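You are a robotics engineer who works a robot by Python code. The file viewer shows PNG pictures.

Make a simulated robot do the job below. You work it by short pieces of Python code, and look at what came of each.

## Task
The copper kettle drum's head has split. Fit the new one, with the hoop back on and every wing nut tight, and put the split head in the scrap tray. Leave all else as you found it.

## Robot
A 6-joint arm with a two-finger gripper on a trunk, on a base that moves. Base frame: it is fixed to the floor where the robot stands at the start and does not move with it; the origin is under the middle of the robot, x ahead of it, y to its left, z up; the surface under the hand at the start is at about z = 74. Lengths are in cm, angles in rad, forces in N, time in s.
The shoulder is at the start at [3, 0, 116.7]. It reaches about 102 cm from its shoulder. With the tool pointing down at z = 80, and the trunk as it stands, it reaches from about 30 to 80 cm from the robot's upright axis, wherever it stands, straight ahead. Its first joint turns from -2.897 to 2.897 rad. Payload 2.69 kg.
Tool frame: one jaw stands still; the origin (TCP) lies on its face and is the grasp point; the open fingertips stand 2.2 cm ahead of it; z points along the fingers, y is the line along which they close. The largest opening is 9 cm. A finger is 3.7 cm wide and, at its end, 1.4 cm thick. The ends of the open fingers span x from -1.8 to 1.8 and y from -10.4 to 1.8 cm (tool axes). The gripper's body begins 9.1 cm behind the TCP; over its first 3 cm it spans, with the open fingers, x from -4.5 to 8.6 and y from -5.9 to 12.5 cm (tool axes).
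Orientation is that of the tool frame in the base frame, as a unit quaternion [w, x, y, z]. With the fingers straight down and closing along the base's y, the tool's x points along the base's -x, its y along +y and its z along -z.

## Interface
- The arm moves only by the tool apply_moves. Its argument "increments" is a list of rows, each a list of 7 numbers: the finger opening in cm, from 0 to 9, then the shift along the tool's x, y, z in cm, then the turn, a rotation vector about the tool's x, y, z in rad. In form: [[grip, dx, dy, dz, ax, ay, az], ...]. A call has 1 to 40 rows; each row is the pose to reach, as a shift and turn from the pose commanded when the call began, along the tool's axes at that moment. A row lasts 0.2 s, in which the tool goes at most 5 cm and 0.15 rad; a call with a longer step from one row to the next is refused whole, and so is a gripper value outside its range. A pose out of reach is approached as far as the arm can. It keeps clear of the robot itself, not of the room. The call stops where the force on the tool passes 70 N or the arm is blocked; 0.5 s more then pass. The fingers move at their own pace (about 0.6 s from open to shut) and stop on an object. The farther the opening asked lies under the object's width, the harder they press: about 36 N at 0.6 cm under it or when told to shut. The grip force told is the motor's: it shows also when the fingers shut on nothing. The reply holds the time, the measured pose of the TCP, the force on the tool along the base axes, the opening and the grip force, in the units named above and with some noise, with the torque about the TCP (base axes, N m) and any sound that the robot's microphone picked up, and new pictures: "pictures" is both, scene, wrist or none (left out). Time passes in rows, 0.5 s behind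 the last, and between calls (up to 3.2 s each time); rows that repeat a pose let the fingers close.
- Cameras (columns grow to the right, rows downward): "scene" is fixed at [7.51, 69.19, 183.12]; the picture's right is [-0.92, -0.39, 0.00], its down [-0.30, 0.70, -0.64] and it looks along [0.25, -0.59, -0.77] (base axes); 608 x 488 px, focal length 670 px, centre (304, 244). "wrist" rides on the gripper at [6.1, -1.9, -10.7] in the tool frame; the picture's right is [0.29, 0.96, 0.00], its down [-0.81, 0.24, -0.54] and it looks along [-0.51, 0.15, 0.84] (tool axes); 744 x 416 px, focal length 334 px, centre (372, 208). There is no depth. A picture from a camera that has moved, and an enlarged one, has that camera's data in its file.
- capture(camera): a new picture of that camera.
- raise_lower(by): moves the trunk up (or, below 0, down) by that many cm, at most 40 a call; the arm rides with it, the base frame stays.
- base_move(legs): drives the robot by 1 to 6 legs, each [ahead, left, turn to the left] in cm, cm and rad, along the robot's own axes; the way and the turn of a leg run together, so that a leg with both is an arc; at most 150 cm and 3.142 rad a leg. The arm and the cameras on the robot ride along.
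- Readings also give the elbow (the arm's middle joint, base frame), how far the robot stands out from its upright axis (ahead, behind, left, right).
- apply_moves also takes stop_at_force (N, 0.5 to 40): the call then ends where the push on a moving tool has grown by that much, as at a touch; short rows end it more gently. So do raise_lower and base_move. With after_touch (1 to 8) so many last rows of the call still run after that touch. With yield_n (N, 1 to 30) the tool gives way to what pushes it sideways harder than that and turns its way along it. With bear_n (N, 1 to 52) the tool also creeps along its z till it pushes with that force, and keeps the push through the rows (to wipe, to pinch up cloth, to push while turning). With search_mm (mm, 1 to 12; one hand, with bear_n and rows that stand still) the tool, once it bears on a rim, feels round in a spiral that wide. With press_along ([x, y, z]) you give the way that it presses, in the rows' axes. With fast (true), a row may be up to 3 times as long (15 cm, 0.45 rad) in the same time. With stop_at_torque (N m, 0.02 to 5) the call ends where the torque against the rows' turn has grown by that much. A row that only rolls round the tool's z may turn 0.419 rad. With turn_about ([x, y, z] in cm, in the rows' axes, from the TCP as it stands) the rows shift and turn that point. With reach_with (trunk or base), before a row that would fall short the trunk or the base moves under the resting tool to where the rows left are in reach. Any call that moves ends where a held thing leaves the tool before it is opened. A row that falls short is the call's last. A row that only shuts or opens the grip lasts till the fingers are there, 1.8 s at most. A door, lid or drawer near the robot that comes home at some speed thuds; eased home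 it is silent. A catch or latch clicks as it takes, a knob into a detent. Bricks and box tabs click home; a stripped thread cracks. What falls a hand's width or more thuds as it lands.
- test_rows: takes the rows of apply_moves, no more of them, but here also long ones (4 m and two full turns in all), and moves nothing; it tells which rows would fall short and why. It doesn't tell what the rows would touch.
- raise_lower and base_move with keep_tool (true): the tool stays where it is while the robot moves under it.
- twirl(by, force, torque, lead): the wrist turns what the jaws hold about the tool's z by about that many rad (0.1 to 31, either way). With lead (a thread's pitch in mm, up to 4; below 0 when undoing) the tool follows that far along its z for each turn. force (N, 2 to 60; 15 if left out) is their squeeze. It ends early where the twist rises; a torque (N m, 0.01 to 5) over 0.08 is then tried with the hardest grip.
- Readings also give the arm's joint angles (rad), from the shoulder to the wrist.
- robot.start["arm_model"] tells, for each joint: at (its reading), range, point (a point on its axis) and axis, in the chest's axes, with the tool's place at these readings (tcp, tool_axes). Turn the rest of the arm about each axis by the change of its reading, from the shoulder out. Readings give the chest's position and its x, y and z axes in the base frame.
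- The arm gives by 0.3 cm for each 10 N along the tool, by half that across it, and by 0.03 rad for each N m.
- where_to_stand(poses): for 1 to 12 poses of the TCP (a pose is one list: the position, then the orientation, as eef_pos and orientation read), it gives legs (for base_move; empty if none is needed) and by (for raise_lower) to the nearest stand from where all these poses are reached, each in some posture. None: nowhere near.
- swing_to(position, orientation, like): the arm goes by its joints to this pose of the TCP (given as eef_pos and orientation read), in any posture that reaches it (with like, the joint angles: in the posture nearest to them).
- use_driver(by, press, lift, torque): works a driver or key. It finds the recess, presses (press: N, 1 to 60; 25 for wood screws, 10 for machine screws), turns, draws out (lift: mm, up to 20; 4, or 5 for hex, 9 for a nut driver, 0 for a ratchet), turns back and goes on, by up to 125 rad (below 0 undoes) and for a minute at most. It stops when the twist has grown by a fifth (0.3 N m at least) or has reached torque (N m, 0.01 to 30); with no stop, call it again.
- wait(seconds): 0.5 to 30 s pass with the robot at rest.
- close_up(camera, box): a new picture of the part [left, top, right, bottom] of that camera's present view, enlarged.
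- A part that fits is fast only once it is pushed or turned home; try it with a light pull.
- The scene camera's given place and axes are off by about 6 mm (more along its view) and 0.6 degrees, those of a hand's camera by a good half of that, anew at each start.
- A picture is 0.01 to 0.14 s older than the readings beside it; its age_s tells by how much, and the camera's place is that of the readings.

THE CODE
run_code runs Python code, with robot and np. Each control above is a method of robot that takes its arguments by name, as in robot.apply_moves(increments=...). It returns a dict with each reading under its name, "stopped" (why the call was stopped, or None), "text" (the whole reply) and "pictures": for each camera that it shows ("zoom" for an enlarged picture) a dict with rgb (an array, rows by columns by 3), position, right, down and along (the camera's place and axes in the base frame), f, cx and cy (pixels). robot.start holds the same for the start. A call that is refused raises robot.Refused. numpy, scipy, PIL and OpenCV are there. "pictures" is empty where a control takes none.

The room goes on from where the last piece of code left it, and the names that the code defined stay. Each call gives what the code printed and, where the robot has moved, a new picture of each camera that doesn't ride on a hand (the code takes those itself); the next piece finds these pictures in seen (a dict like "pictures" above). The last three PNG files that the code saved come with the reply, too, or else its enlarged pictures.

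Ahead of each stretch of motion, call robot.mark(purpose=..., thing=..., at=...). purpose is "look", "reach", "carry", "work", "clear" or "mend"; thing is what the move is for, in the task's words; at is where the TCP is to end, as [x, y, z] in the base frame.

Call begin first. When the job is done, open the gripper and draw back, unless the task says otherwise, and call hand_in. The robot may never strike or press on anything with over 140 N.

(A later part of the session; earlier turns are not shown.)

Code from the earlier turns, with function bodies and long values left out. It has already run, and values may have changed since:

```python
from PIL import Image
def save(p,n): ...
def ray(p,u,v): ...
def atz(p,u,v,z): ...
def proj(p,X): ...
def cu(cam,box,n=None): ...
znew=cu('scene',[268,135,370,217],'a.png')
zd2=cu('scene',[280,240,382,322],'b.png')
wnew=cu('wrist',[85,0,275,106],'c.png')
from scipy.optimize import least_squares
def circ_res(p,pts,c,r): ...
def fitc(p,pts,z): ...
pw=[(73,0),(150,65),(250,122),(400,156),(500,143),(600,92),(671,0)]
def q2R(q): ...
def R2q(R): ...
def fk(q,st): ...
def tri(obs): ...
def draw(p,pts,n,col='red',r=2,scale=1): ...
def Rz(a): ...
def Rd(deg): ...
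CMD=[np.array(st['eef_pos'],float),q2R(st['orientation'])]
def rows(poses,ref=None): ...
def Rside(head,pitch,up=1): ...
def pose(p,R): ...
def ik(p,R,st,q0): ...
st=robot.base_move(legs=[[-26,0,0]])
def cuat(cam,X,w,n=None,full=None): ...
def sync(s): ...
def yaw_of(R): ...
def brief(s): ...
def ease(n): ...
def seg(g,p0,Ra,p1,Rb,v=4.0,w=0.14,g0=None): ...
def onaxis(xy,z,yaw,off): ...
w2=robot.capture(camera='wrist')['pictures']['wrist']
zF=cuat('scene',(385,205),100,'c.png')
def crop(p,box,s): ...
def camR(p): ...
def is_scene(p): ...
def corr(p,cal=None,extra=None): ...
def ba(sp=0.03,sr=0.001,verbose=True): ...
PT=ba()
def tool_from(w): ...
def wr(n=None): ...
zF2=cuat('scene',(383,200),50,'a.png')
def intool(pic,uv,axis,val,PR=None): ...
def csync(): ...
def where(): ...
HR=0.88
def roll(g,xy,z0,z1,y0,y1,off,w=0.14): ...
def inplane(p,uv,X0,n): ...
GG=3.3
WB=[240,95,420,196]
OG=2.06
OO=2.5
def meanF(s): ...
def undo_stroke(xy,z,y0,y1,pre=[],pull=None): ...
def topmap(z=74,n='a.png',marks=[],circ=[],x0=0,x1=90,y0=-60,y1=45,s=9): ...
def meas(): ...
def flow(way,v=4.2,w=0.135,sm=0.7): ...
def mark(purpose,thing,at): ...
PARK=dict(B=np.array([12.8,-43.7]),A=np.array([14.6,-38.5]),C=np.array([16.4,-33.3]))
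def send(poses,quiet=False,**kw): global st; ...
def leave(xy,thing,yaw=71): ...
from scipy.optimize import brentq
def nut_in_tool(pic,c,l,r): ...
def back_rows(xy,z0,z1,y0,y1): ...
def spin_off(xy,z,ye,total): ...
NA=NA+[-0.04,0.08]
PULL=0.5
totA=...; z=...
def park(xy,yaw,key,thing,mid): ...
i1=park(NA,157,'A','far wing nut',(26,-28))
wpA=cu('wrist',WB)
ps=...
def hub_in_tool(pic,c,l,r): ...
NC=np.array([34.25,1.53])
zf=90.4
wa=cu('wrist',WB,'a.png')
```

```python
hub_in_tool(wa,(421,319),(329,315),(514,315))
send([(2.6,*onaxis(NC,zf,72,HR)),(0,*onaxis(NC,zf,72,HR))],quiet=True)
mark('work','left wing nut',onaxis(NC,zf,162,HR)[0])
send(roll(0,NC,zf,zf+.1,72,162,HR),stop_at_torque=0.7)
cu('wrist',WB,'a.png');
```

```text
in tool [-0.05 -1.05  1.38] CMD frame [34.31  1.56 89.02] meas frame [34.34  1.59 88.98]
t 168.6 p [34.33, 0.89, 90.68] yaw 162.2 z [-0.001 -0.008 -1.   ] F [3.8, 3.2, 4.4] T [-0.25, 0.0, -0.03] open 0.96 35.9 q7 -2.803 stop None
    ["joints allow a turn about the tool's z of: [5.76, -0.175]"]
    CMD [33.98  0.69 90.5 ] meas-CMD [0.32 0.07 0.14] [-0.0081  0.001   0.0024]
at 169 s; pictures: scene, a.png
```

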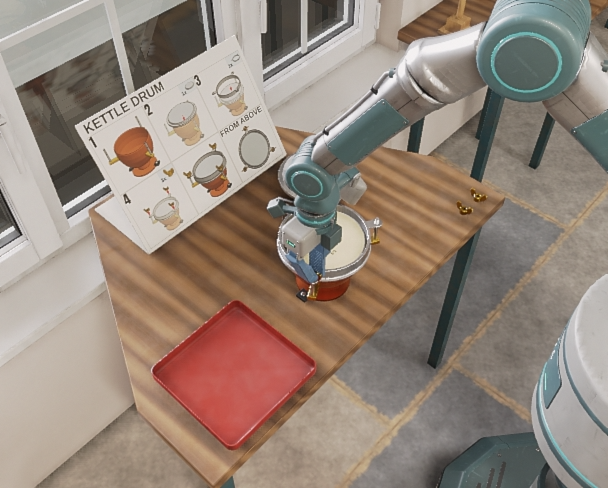

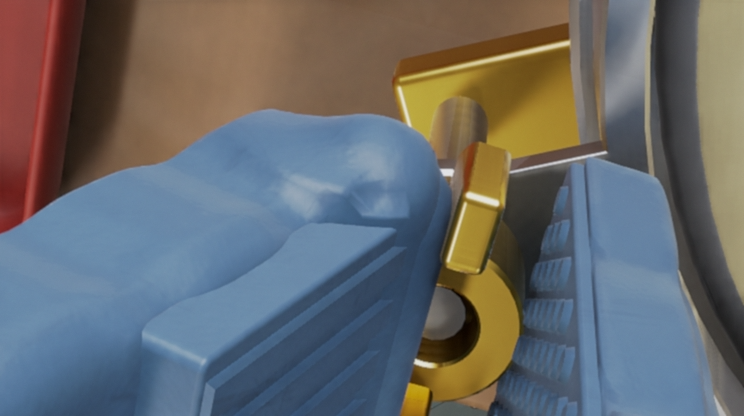

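```python
def spin_off(xy,z,ye,total):
    ims=[]; first=True
    while total<2000:
        a=270 if first else 180; first=False; total+=a
        chk=total>1500
        s=undo_stroke(xy,z,ye-a,ye,back_rows(xy,z,z,ye,ye-a),pull=PULL if chk else 0.125*a/360); z+=0.125*a/360
        ims.append(cu('wrist',WB)['rgb'])
        if s['stopped'] or (chk and meanF(s)[2]>-2) or abs(s['opening']-3.94)>0.2 or np.hypot(*meanF(s)[:2])>18: break
    Image.fromarray(np.vstack(ims[-2:])).save('a.png'); cuat('scene',[*xy,89.5],60,'b.png'); print('turned',total)
    return z,total
NC=np.array([34.36,1.58]); PULL=0.42
mark('work','left wing nut',onaxis(NC,91.4,162,OG)[0])
z,totC=spin_off(NC,90.57,162,90)
```

```text
t 177.8 z 90.57 F [-0.9  3.5 -1.8] T [-0.18, 0.17, -0.03] open 3.89 None []
t 184.4 z 90.66 F [-3.2  3.9  0.7] T [0.04, 0.1, 0.05] open 3.92 None []
t 191.8 z 90.73 F [-2.8  3.   0.2] T [0.05, 0.11, 0.06] open 3.88 None []
t 198.7 z 90.79 F [-6.9  6.1 -0.5] T [-0.05, 0.15, 0.13] open 3.88 None []
t 205.7 z 90.85 F [-5.5  0.5  1.5] T [-0.09, 0.13, 0.08] open 3.93 None []
t 212.6 z 90.91 F [-6.7  7.4 -1.3] T [0.06, 0.14, 0.16] open 3.9 None []
t 219.9 z 90.98 F [-6.5  4.1  1.8] T [0.09, 0.11, 0.17] open 3.9 None []
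t 227.3 z 91.04 F [-3.15  5.11 -0.95] T [0.09, 0.08, 0.09] open 3.94 None []
turned 1620
at 227 s; pictures: scene, a.png, b.png
```

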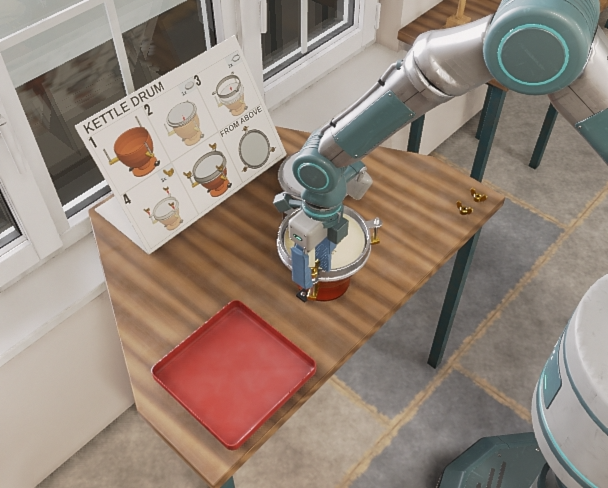

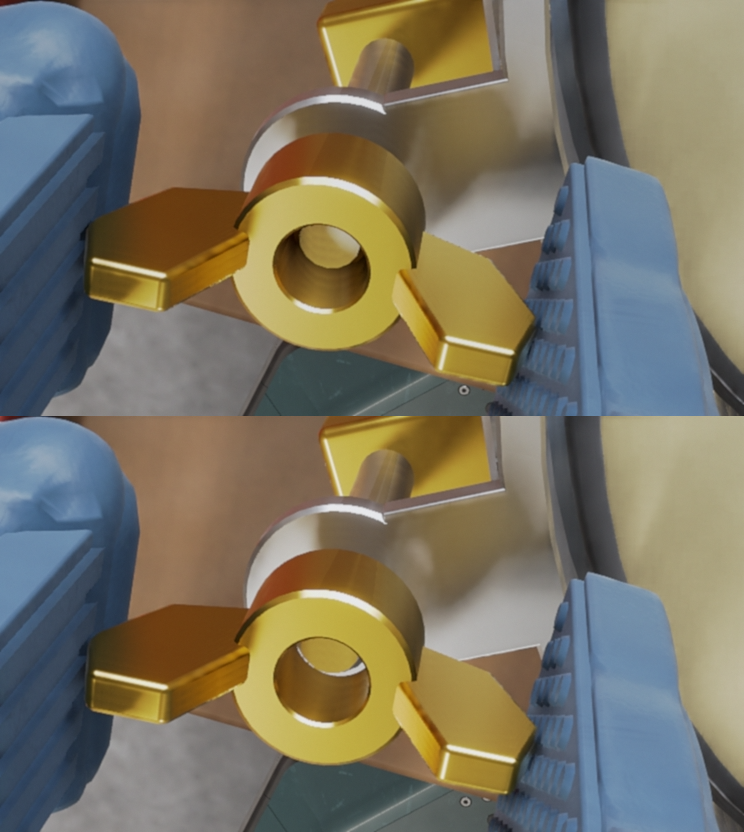

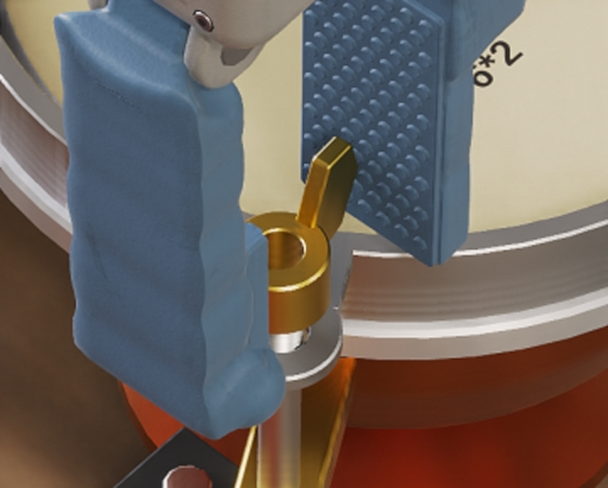

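```python
mark('carry','left wing nut',onaxis(PARK['C'],76.5,71,OG)[0])
send([(GG,*onaxis(NC+[-.03,.06],zz,162,OG)) for zz in (91.75,92.1,92.5)],stop_at_force=10)
cu('wrist',WB,'a.png');
```

```text
t 228.4 p [33.66, -0.43, 92.19] yaw 161.8 z [ 0. -0. -1.] F [0.1, -0.2, -0.2] T [-0.04, -0.01, -0.01] open 3.88 34.8 q7 -2.829 stop None
    ["joints allow a turn about the tool's z of: [5.76, -0.175]"]
    CMD [33.69 -0.32 92.5 ] meas-CMD [-0.02 -0.14 -0.26] [-0.0003  0.0004 -0.0031]
at 228 s; pictures: scene, a.png
```

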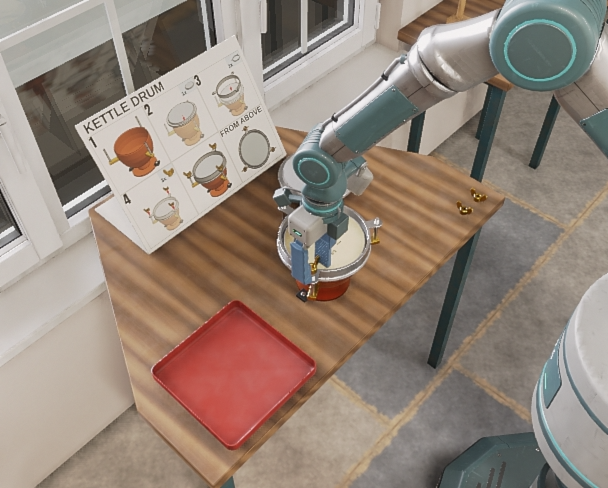

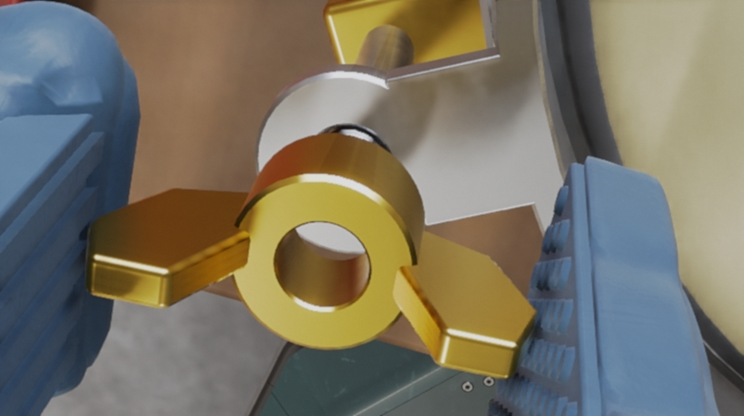

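```python
i1=park(NC,162,'C','left wing nut',(22,-22))
leave(PARK['C'],'left wing nut'); wpC=cu('wrist',WB)
Image.fromarray(np.vstack([i1,wpC['rgb']])).save('b.png')
zH=cu('scene',[272,196,386,288]); 
zH1=cu('scene',[295,196,355,244]); zH2=cu('scene',[315,245,375,293])
Image.fromarray(np.hstack([zH1['rgb'],zH2['rgb']])).save('c.png'); draw(zH,[],'a.png',scale=2);
```

```text
t 234.4 p [14.5, -32.67, 76.3] yaw 71.0 z [ 0.002  0.001 -1.   ] F [0.1, 1.2, 0.9] T [-0.02, -0.05, -0.02] open 3.88 35.1 q7 -1.972 stop stopped in row 6: the force on the tool changed by as much as was asked; the commanded pose now lies on the row's line, as far along as the tool got
    ["joints allow a turn about the tool's z of: [4.887, -1.047]", "stopped in row 6: the force on the tool changed by as much as was asked; the commanded pose now lies on the row's line, as far along as the tool got"]
    CMD [ 14.45 -32.63  76.38] meas-CMD [ 0.03 -0.08 -0.  ] [ 0.0021 -0.0008  0.0017]
at 236 s; pictures: scene, b.png, c.png, a.png
```

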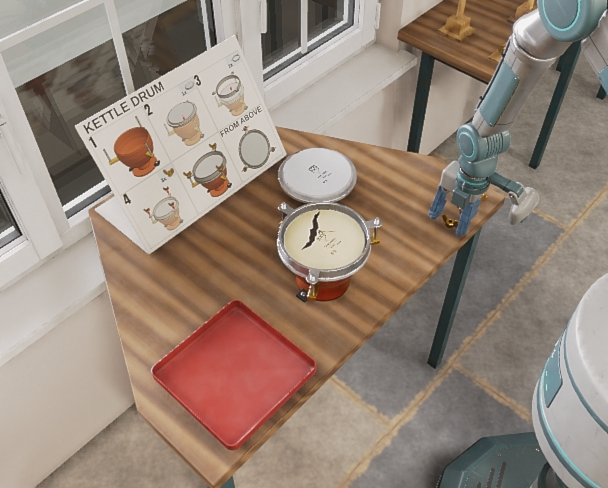

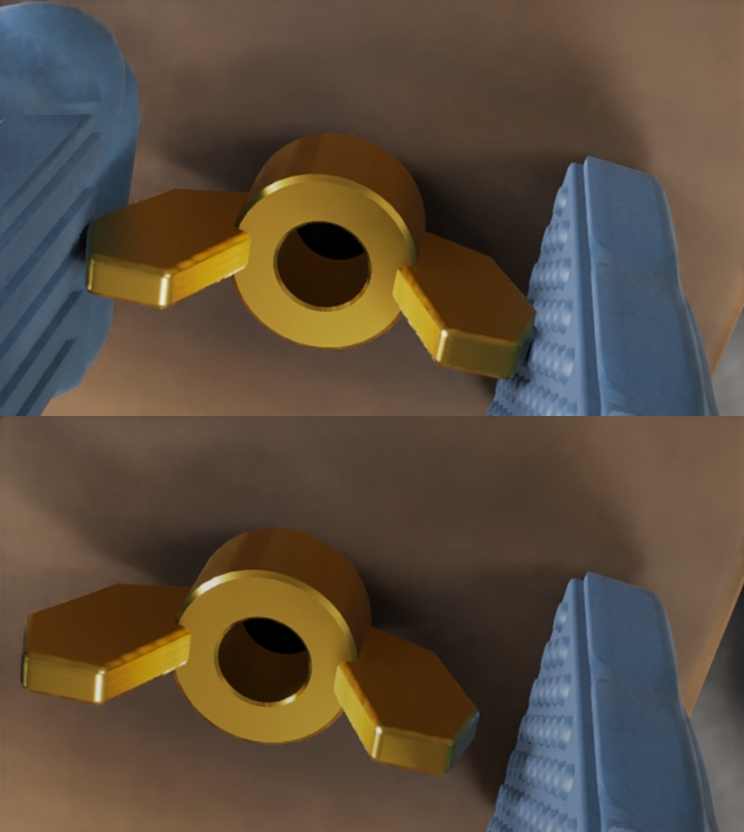

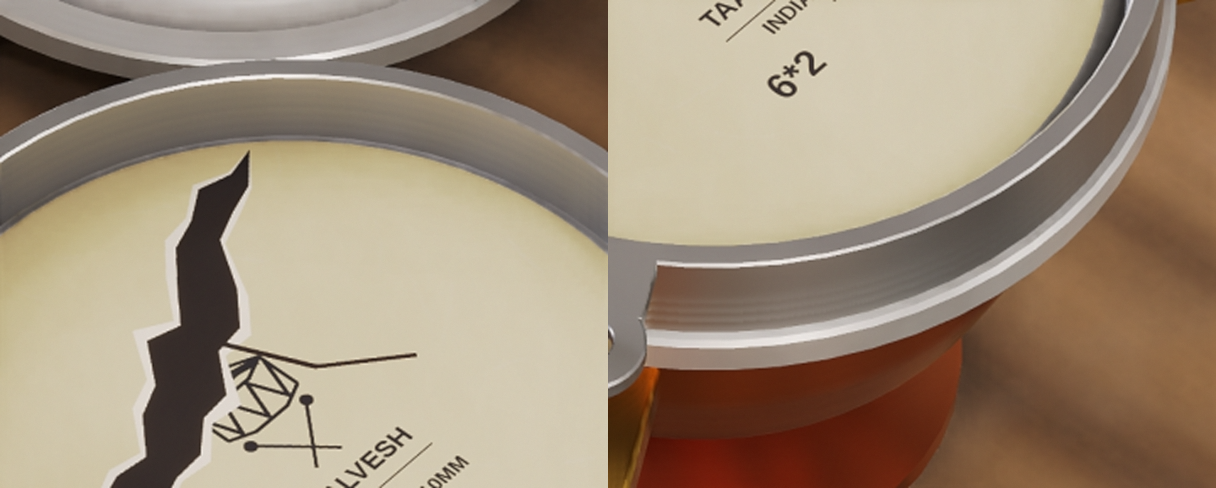

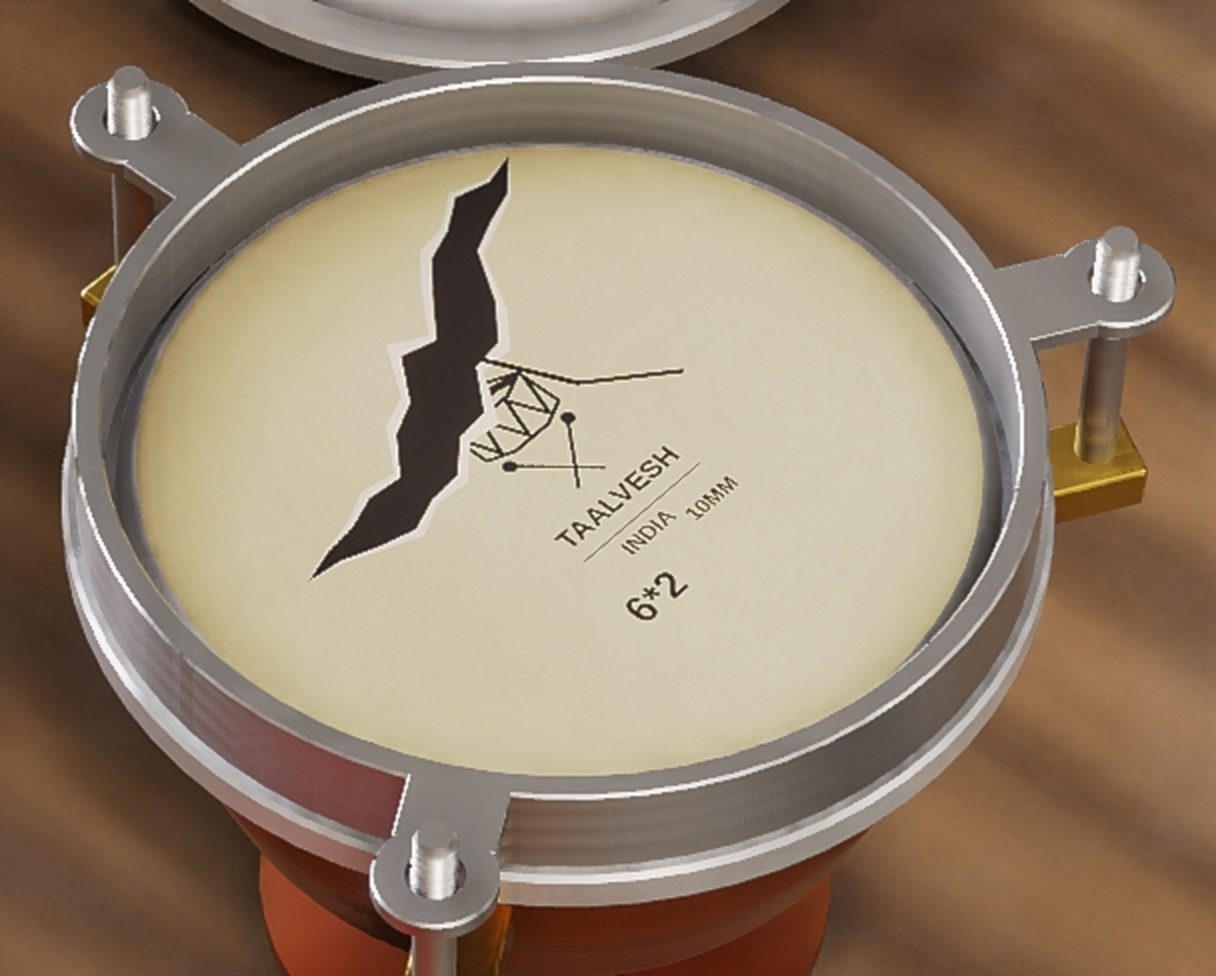

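```python
DC=(PT['A']+PT['B']+PT['C'])[:2]/3; print(DC,[ (np.linalg.norm(PT[k][:2]-DC).round(2),np.degrees(np.arctan2(*(PT[k][:2]-DC)[::-1])).round(1)) for k in 'ABC'])
def ring(p,pts,c,r=None):
    p=corr(p)
    if r is None:
        s=least_squares(lambda q:circ_res(p,pts,np.array([*c,q[1]]),q[0]),[8,87])
    else: s=least_squares(lambda q:circ_res(p,pts,np.array([*c,q[0]]),r),[86])
    return s.x.round(2),s.fun.round(2)
h=lambda L:[(u/2,v/2) for u,v in L]
print('hoop out',ring(zH,h([(560,61),(77,420),(1044,430),(600,798),(900,692)]),DC))
print('hoop in',ring(zH,h([(560,80),(102,430),(1019,430),(570,776)]),DC))
print('skin',ring(zH,h([(560,146),(134,460),(982,470)]),DC))
print('flange top',ring(zH,h([(570,882),(63,480),(1053,510)]),DC))
print('hoop bottom',ring(zH,h([(570,866)]),DC,8.5))
print('flange bottom',ring(zH,h([(570,906)]),DC,8.8))
print('foot',ring(zd2,[(97,240),(417,245),(270,359),(370,322),(110,280),(400,290)],DC))
for zz in (76.4,76.7,77.0): print(zz,fitc(corr(znew),[(62,235),(300,77),(528,240),(300,397),(430,372),(490,327),(100,318),(130,122),(450,122)],zz),fitc(corr(wnew),pw,zz))
print(fitc(corr(znew),[(95,215),(300,81),(494,215),(300,358)],77.5))
print(fitc(corr(znew),[(87,235),(503,235),(300,382)],76.7))
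```

```text
[36.17954031 -8.83716421] [(np.float64(10.59), np.float64(-19.4)), (np.float64(10.59), np.float64(-139.4)), (np.float64(10.59), np.float64(100.6))]
hoop out (array([ 8.64, 87.58]), array([ 0.03, -0.01, -0.03,  0.08, -0.06]))
hoop in (array([ 8.19, 87.56]), array([ 0.02, -0.01, -0.03,  0.02]))
skin (array([ 7.61, 86.4 ]), array([ 0.  ,  0.02, -0.03]))
flange top (array([ 8.93, 85.52]), array([-0.  ,  0.01, -0.01]))
hoop bottom (array([85.4]), array([0.]))
flange bottom (array([84.65]), array([0.]))
foot (array([ 5.52, 74.05]), array([-0.03,  0.05,  0.02, -0.02, -0.03,  0.01]))
76.4 (array([ 48.02, -34.45,   8.89]), np.float64(0.11)) (array([ 47.84, -34.22,   9.09]), np.float64(0.03))
76.7 (array([ 47.9 , -34.16,   8.87]), np.float64(0.11)) (array([ 47.84, -34.07,   9.02]), np.float64(0.03))
77.0 (array([ 47.79, -33.87,   8.84]), np.float64(0.11)) (array([ 47.85, -33.92,   8.94]), np.float64(0.03))
(array([ 47.97, -34.22,   7.63]), np.float64(0.0))
(array([ 47.9 , -34.13,   7.98]), np.float64(0.0))
at 236 s; pictures: none, as the robot has not moved
```

```python
SA=np.array([46.22,-12.42]); YH=70.6
mark('reach','hoop',onaxis(SA,89.0,YH,2.55)[0])
ps=flow([(5.3,*onaxis(PARK['C'],81.5,71,OO)),(4.9,*onaxis((27,-27),91.5,71,2.8)),(4.9,*onaxis(SA,93.3,YH,3.1)),(4.9,*onaxis(SA,90.6,YH,3.1))])
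send(ps)
WH=[200,70,440,204]
wa=cu('wrist',WH,'a.png'); wh0=wr('b.png')
```

```text
t 238.7 p [43.39, -11.61, 90.71] yaw 70.6 z [-0.002  0.003 -1.   ] F [0.3, 0.3, -0.3] T [0.01, -0.02, -0.01] open 4.91 0.1 q7 -1.41 stop None
    ["joints allow a turn about the tool's z of: [4.363, -1.571]"]
    CMD [ 43.3  -11.39  90.6 ] meas-CMD [ 0.08 -0.31  0.07] [0.003  0.0011 0.0005]
at 239 s; pictures: scene, a.png, b.png
```

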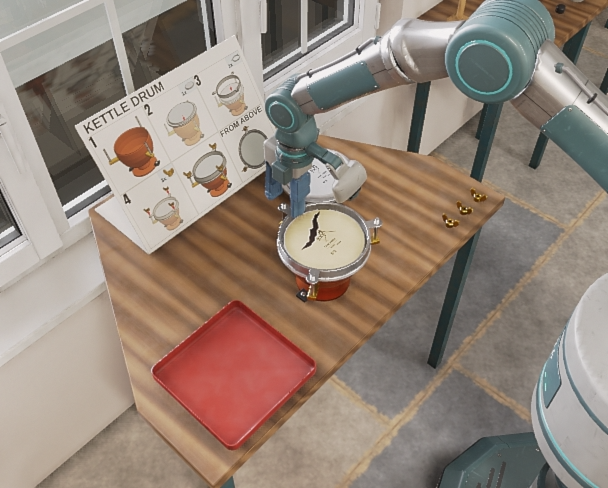

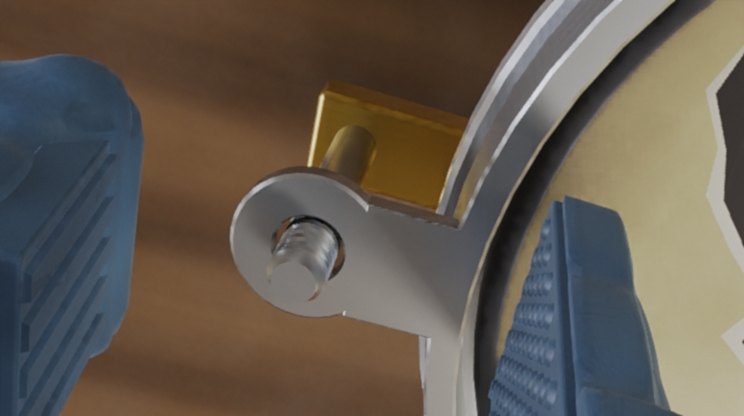

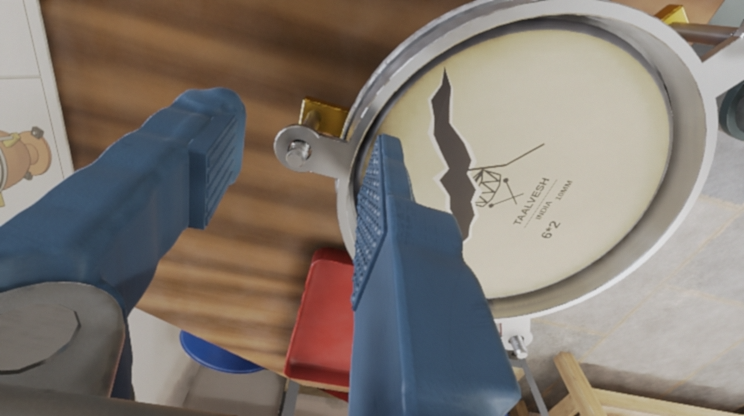

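```python
X=intool(wa,(294,281),2,90.67-88.6); print(X, intool(wa,(308,251),2,90.67-87.6), intool(wa,(230,235),2,90.67-87.6), intool(wa,(472,290),2,90.67-87.6))
P,R=meas(); print(P+R@X, CMD[0]+CMD[1]@X)
SAc=(P+R@X)[:2]*0.5+(CMD[0]+CMD[1]@X)[:2]*0.5
send([(4.9,*onaxis(SAc,89.7,YH,3.0)),(4.9,*onaxis(SAc,89.2,YH,2.9)),(4.9,*onaxis(SAc,88.97,YH,2.75)),(4.9,*onaxis(SAc,88.97,YH,2.55))],stop_at_force=4)
cu('wrist',WH,'a.png')
if not st['stopped']:
    send([(2.6,*onaxis(SAc,88.97,YH,2.55))]*2)
    wh1=cu('wrist',WH,'b.png'); wh1f=wr('c.png'); HOOP_GRIP=(CMD[0].copy(),CMD[1].copy(),meas())
```

```text
[-0.41359488 -3.00403717  2.07      ] [-0.40854577 -3.00034798  3.07      ] [-0.48091039 -4.08543171  3.07      ] [-0.33350119 -0.63206788  3.07      ]
[ 46.34443084 -12.29843283  88.59842824] [ 46.26686583 -11.99801281  88.53      ]
t 240.0 p [44.0, -11.36, 89.01] yaw 70.6 z [-0.001  0.004 -1.   ] F [-2.8, 0.2, 1.6] T [0.07, 0.04, 0.01] open 4.91 0.1 q7 -1.407 stop None
    ["joints allow a turn about the tool's z of: [4.363, -1.571]"]
    CMD [ 43.9  -11.3   88.97] meas-CMD [ 0.07 -0.09  0.04] [0.0047 0.0015 0.0009]
t 240.9 p [44.01, -11.4, 89.01] yaw 70.9 z [-0.003  0.    -1.   ] F [1.2, -0.4, 1.6] T [-0.02, 0.11, 0.04] open 3.53 34.6 q7 -1.407 stop None
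    ['mean force: [-0.29, 0.37, 1.26]', "joints allow a turn about the tool's z of: [4.363, -1.571]"]
    CMD [ 43.9  -11.3   88.97] meas-CMD [ 0.12 -0.13  0.04] [0.0006 0.0035 0.0035]
at 241 s; pictures: scene, a.png, b.png, c.png
```

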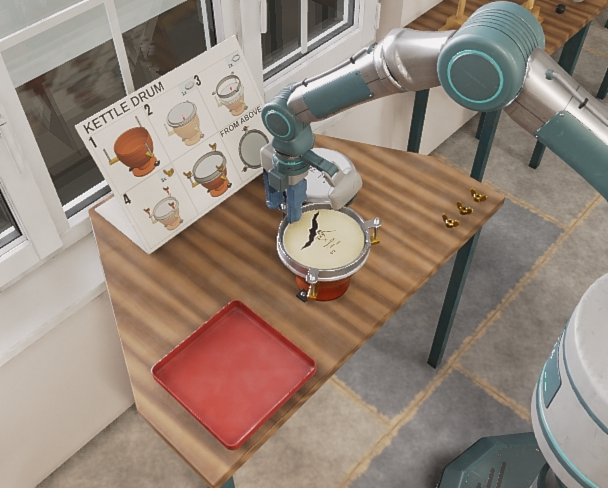

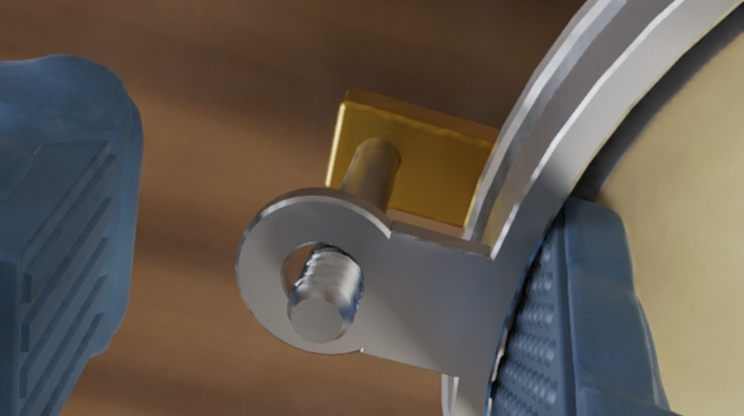

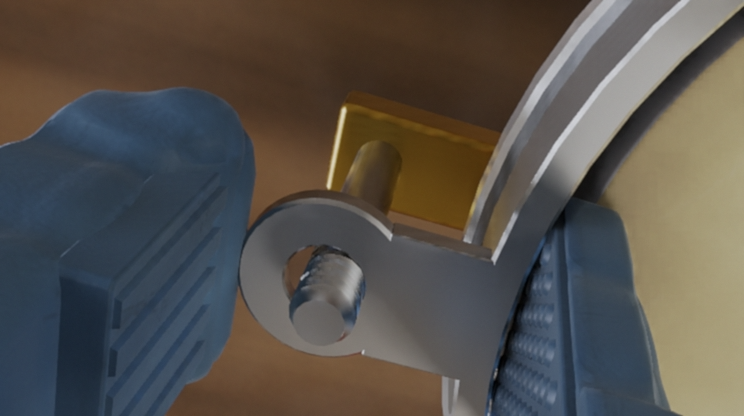

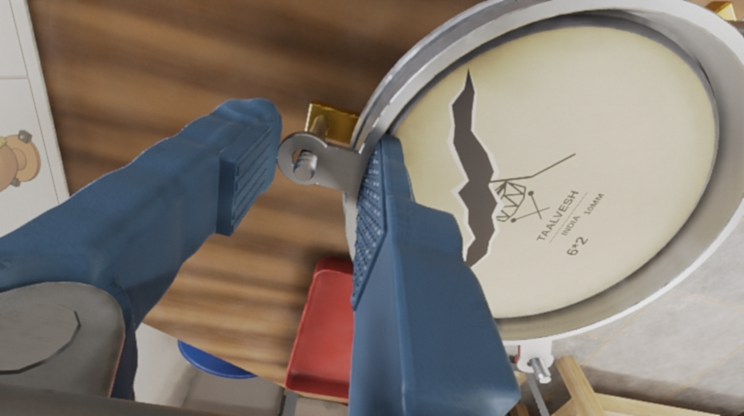

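```python
HP=np.array([28.8,-42.0]); uA=np.array([np.cos(np.radians(-19.4)),np.sin(np.radians(-19.4))]); HPA=HP+10.59*uA
mark('carry','hoop',onaxis(HPA,77.5,YH,2.65)[0])
send([(2.0,*onaxis(SAc,zz,YH,2.67)) for zz in (89.15,89.6,90.3,91.2,92.4)],stop_at_force=12)
wh2=cu('wrist',WH,'a.png'); wh2f=wr('b.png'); z8=cu('scene',[262,170,402,283],'c.png')
```

```text
t 243.7 p [43.83, -11.26, 92.39] yaw 70.8 z [-0.001  0.002 -1.   ] F [-0.6, 0.1, -4.0] T [-0.11, -0.34, -0.02] open 3.53 35.4 q7 -1.403 stop None
    ["joints allow a turn about the tool's z of: [4.363, -1.571]"]
    CMD [ 43.79 -11.26  92.4 ] meas-CMD [-0.02 -0.02  0.04] [0.0014 0.0005 0.002 ]
at 244 s; pictures: scene, a.png, b.png, c.png
```

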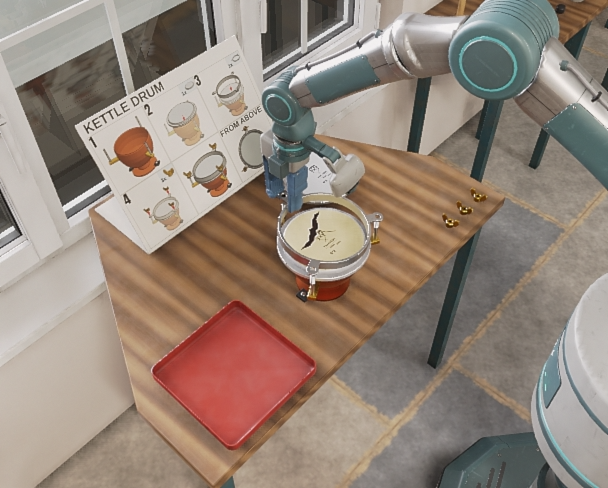

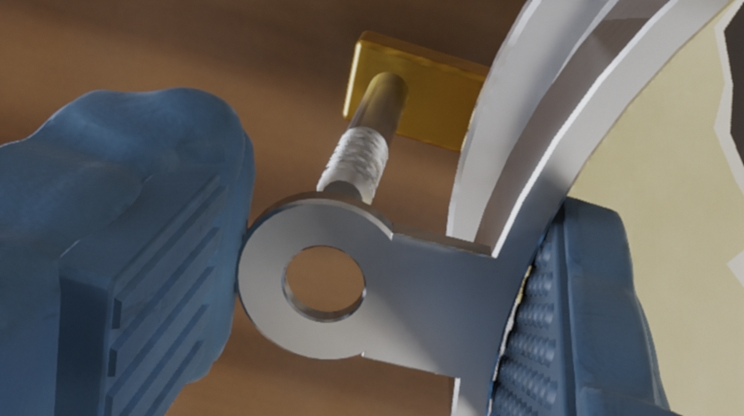

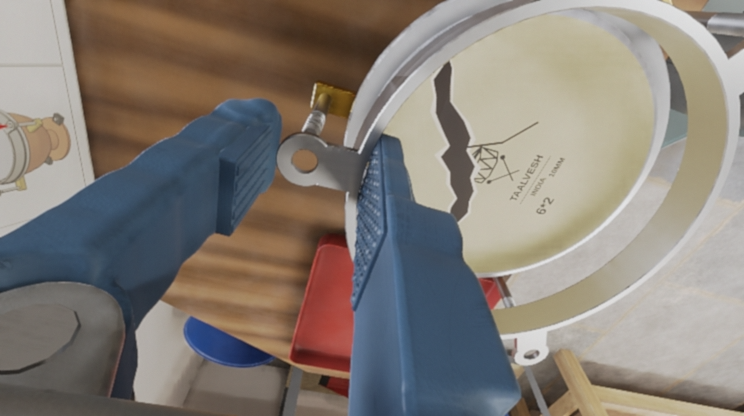

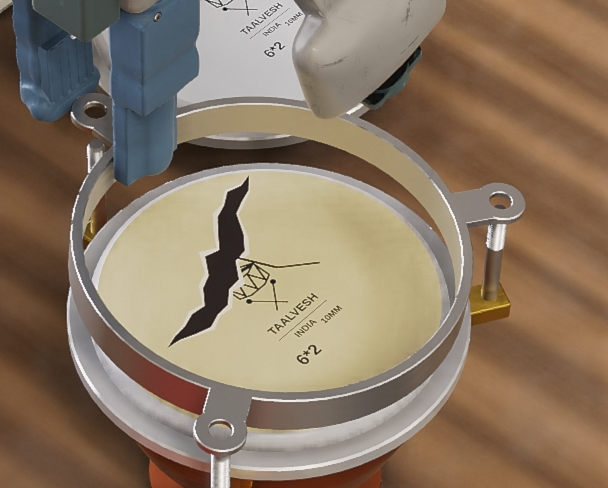

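```python
def height_over(p,uv,xy):
    o,d=ray(corr(p),*uv); t=((np.array(xy)-o[:2])@d[:2])/(d[:2]@d[:2]); X=o+t*d; return X
for k,uv in (('A',(96,110)),('B',(501,202)),('C',(220,429))): print(k,height_over(z8,uv,PT[k][:2]).round(2),PT[k][:2].round(2))
ps=flow([(2.0,*onaxis(SAc,95,YH,2.67)),(2.0,*onaxis((42,-34.5),94.5,YH,2.67)),(2.0,*onaxis(HPA,85,YH,2.67)),(2.0,*onaxis(HPA,79.5,YH,2.67))],v=3.0,sm=1.3)
print(len(ps),robot.test_rows(increments=rows(ps))['text'])
send(ps)
wh3=cu('wrist',WH,'a.png'); wh3f=wr('b.png'); z9=cuat('scene',[*HP,77],190,'c.png')
```

```text
A [ 46.15 -12.37  90.87] [ 46.16 -12.36]
B [ 28.12 -15.73  89.23] [ 28.14 -15.72]
C [34.3   1.59 90.21] [34.24  1.57]
18 every row is in reach
t 248.5 p [36.37, -44.4, 79.49] yaw 70.6 z [ 0.002  0.004 -1.   ] F [0.5, -0.5, -4.1] T [-0.13, -0.28, 0.04] open 3.53 34.3 q7 -1.883 stop None
    ["joints allow a turn about the tool's z of: [4.887, -1.047]"]
    CMD [ 36.27 -44.63  79.5 ] meas-CMD [0.03 0.19 0.  ] [ 0.0034 -0.0022  0.0011]
at 248 s; pictures: scene, a.png, b.png, c.png
```

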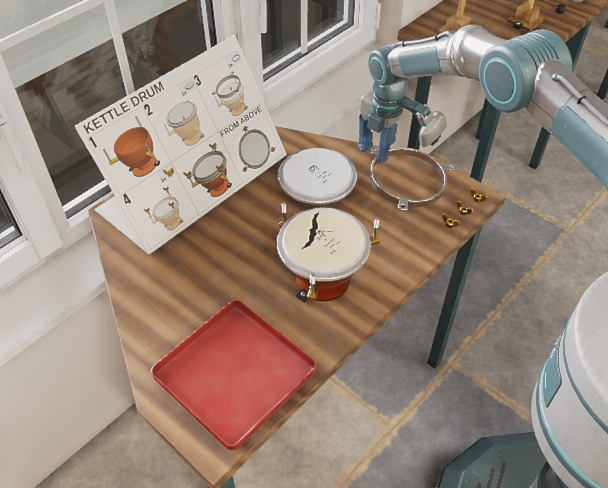

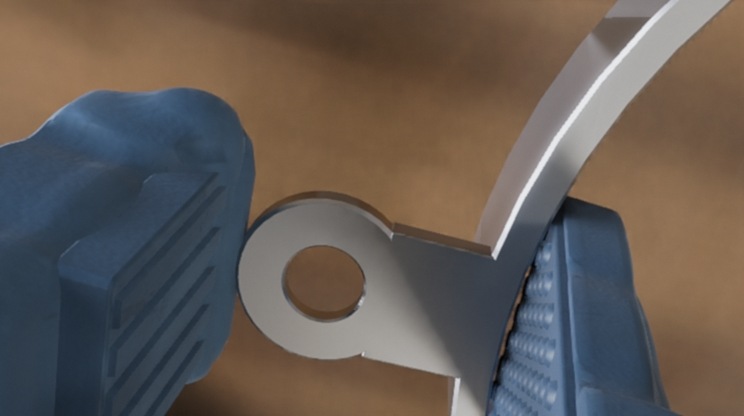

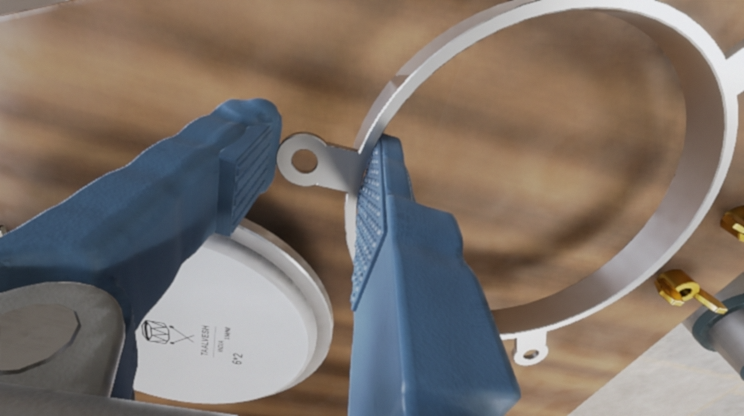

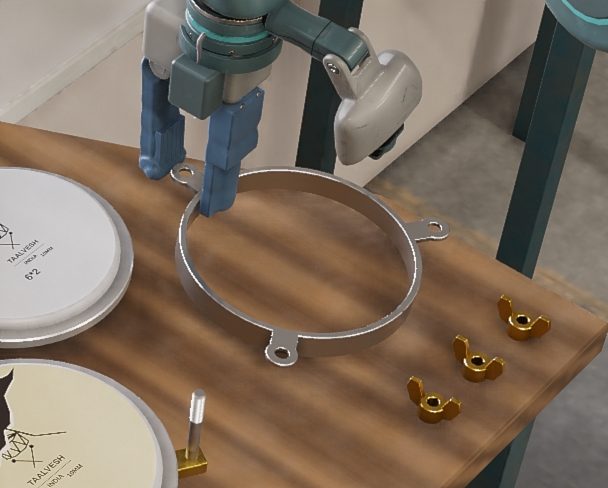

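```python
send([(2.0,*onaxis(HPA,zz,YH,2.67)) for zz in (79.0,78.6,78.2,77.9,77.7,77.5,77.35,77.2)],stop_at_force=4.5)
wr('b.png'); z9=cuat('scene',[*HP,76],150,'c.png')
zO=cu('scene',[272,196,386,288]); draw(zO,[],'a.png',scale=2);
```

```text
t 250.5 p [36.29, -44.65, 77.3] yaw 70.5 z [-0.013  0.005 -1.   ] F [0.2, 0.7, -0.4] T [-0.04, 0.21, -0.13] open 3.53 35.0 q7 -1.874 stop None
    ["joints allow a turn about the tool's z of: [4.887, -1.047]"]
    CMD [ 36.27 -44.63  77.2 ] meas-CMD [ 0.01 -0.06  0.14] [ 0.0049  0.015  -0.0024]
at 250 s; pictures: scene, b.png, c.png, a.png
```

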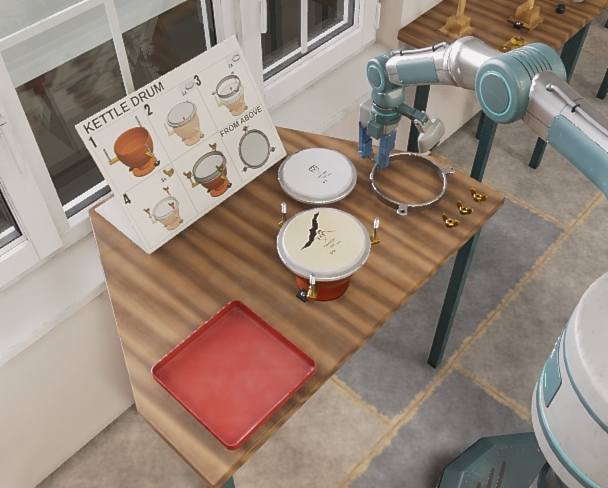

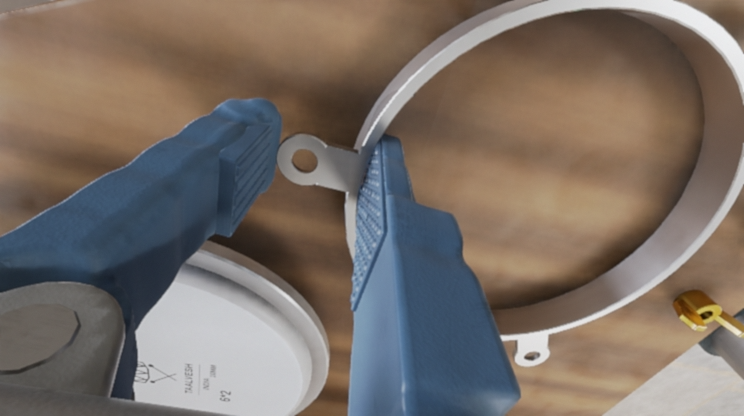

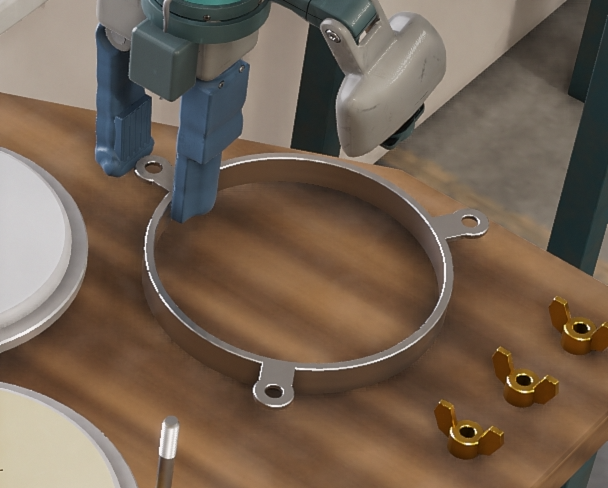

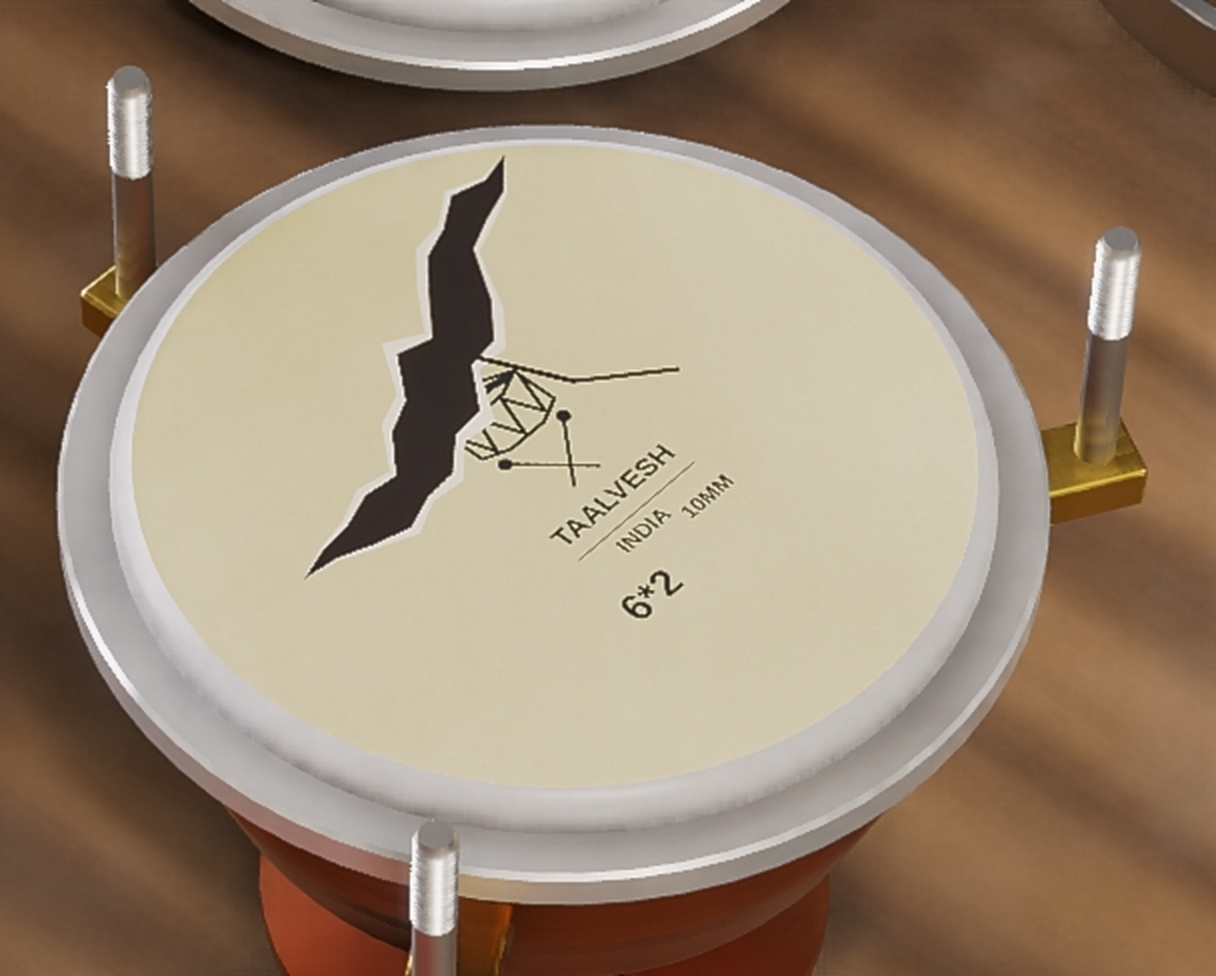

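```python
PR2=tool_from(w2)
for nm,uv,xx in [('tip outer near',(358,432),1.5),('tip outer far',(482,328),-1.5),('outer mid near',(420,305),1.6),('outer near 2',(485,175),1.6),('outer near 3',(545,85),1.6),('outer far top',(607,110),-1.6),('tip end',(300,420),1.4),('tip inner',(267,372),1.4),('inner side',(340,300),1.6),('inner side2',(460,55),1.6),('fixed outer tip',(98,325),1.55),('fixed step',(113,95),1.7),('fixed step2',(55,50),1.8)]:
    print(nm,intool(zF2,uv,0,xx,PR2).round(2))
for uv in [(305,113),(272,115),(240,131),(190,155),(130,184),(60,218),(0,245)]:
    print(uv,intool(w2,uv,0,1.5).round(2))
for nm,uv,xx in [('knuckle bottom',(392,119),1.1),('knuckle out',(415,97),1.1),('body corner',(408,92),2.2),('body corner2',(485,25),-2.2),('heel',(472,80),-1.6)]:
    print(nm,intool(zF,uv,0,xx,PR2).round(2))
zhand=cu('scene',[340,30,480,170],'a.png')
ztray=cu('scene',[130,280,350,457]); draw(ztray,[],'b.png',scale=2)
zN2=cu('scene',[275,160,365,232],'c.png')
```

```text
tip outer near [ 1.5 -3.9  1.5]
tip outer far [-1.5  -4.03  1.52]
outer mid near [ 1.6  -4.71 -1.92]
outer near 2 [ 1.6  -5.47 -5.15]
outer near 3 [ 1.6  -6.21 -7.46]
outer far top [-1.6  -5.49 -4.06]
tip end [ 1.4 -2.8  2.1]
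tip inner [ 1.4  -2.11  1.51]
inner side [ 1.6  -3.34 -1.08]
inner side2 [ 1.6  -4.77 -7.12]
fixed outer tip [1.55 0.93 2.47]
fixed step [ 1.7   0.97 -2.62]
fixed step2 [ 1.8   2.02 -2.95]
(305, 113) [ 1.5  -3.01  2.51]
(272, 115) [ 1.5  -4.    1.32]
(240, 131) [ 1.5  -4.47 -0.71]
(190, 155) [ 1.5  -4.99 -2.86]
(130, 184) [ 1.5  -5.4  -4.58]
(60, 218) [ 1.5  -5.72 -5.94]
(0, 245) [ 1.5  -5.95 -6.73]
knuckle bottom [ 1.1  -5.2  -7.03]
knuckle out [ 1.1  -5.83 -8.31]
body corner [ 2.2  -6.21 -9.56]
body corner2 [-2.2  -5.85 -8.74]
heel [-1.6  -6.06 -7.14]
at 250 s; pictures: a.png, b.png, c.png
```

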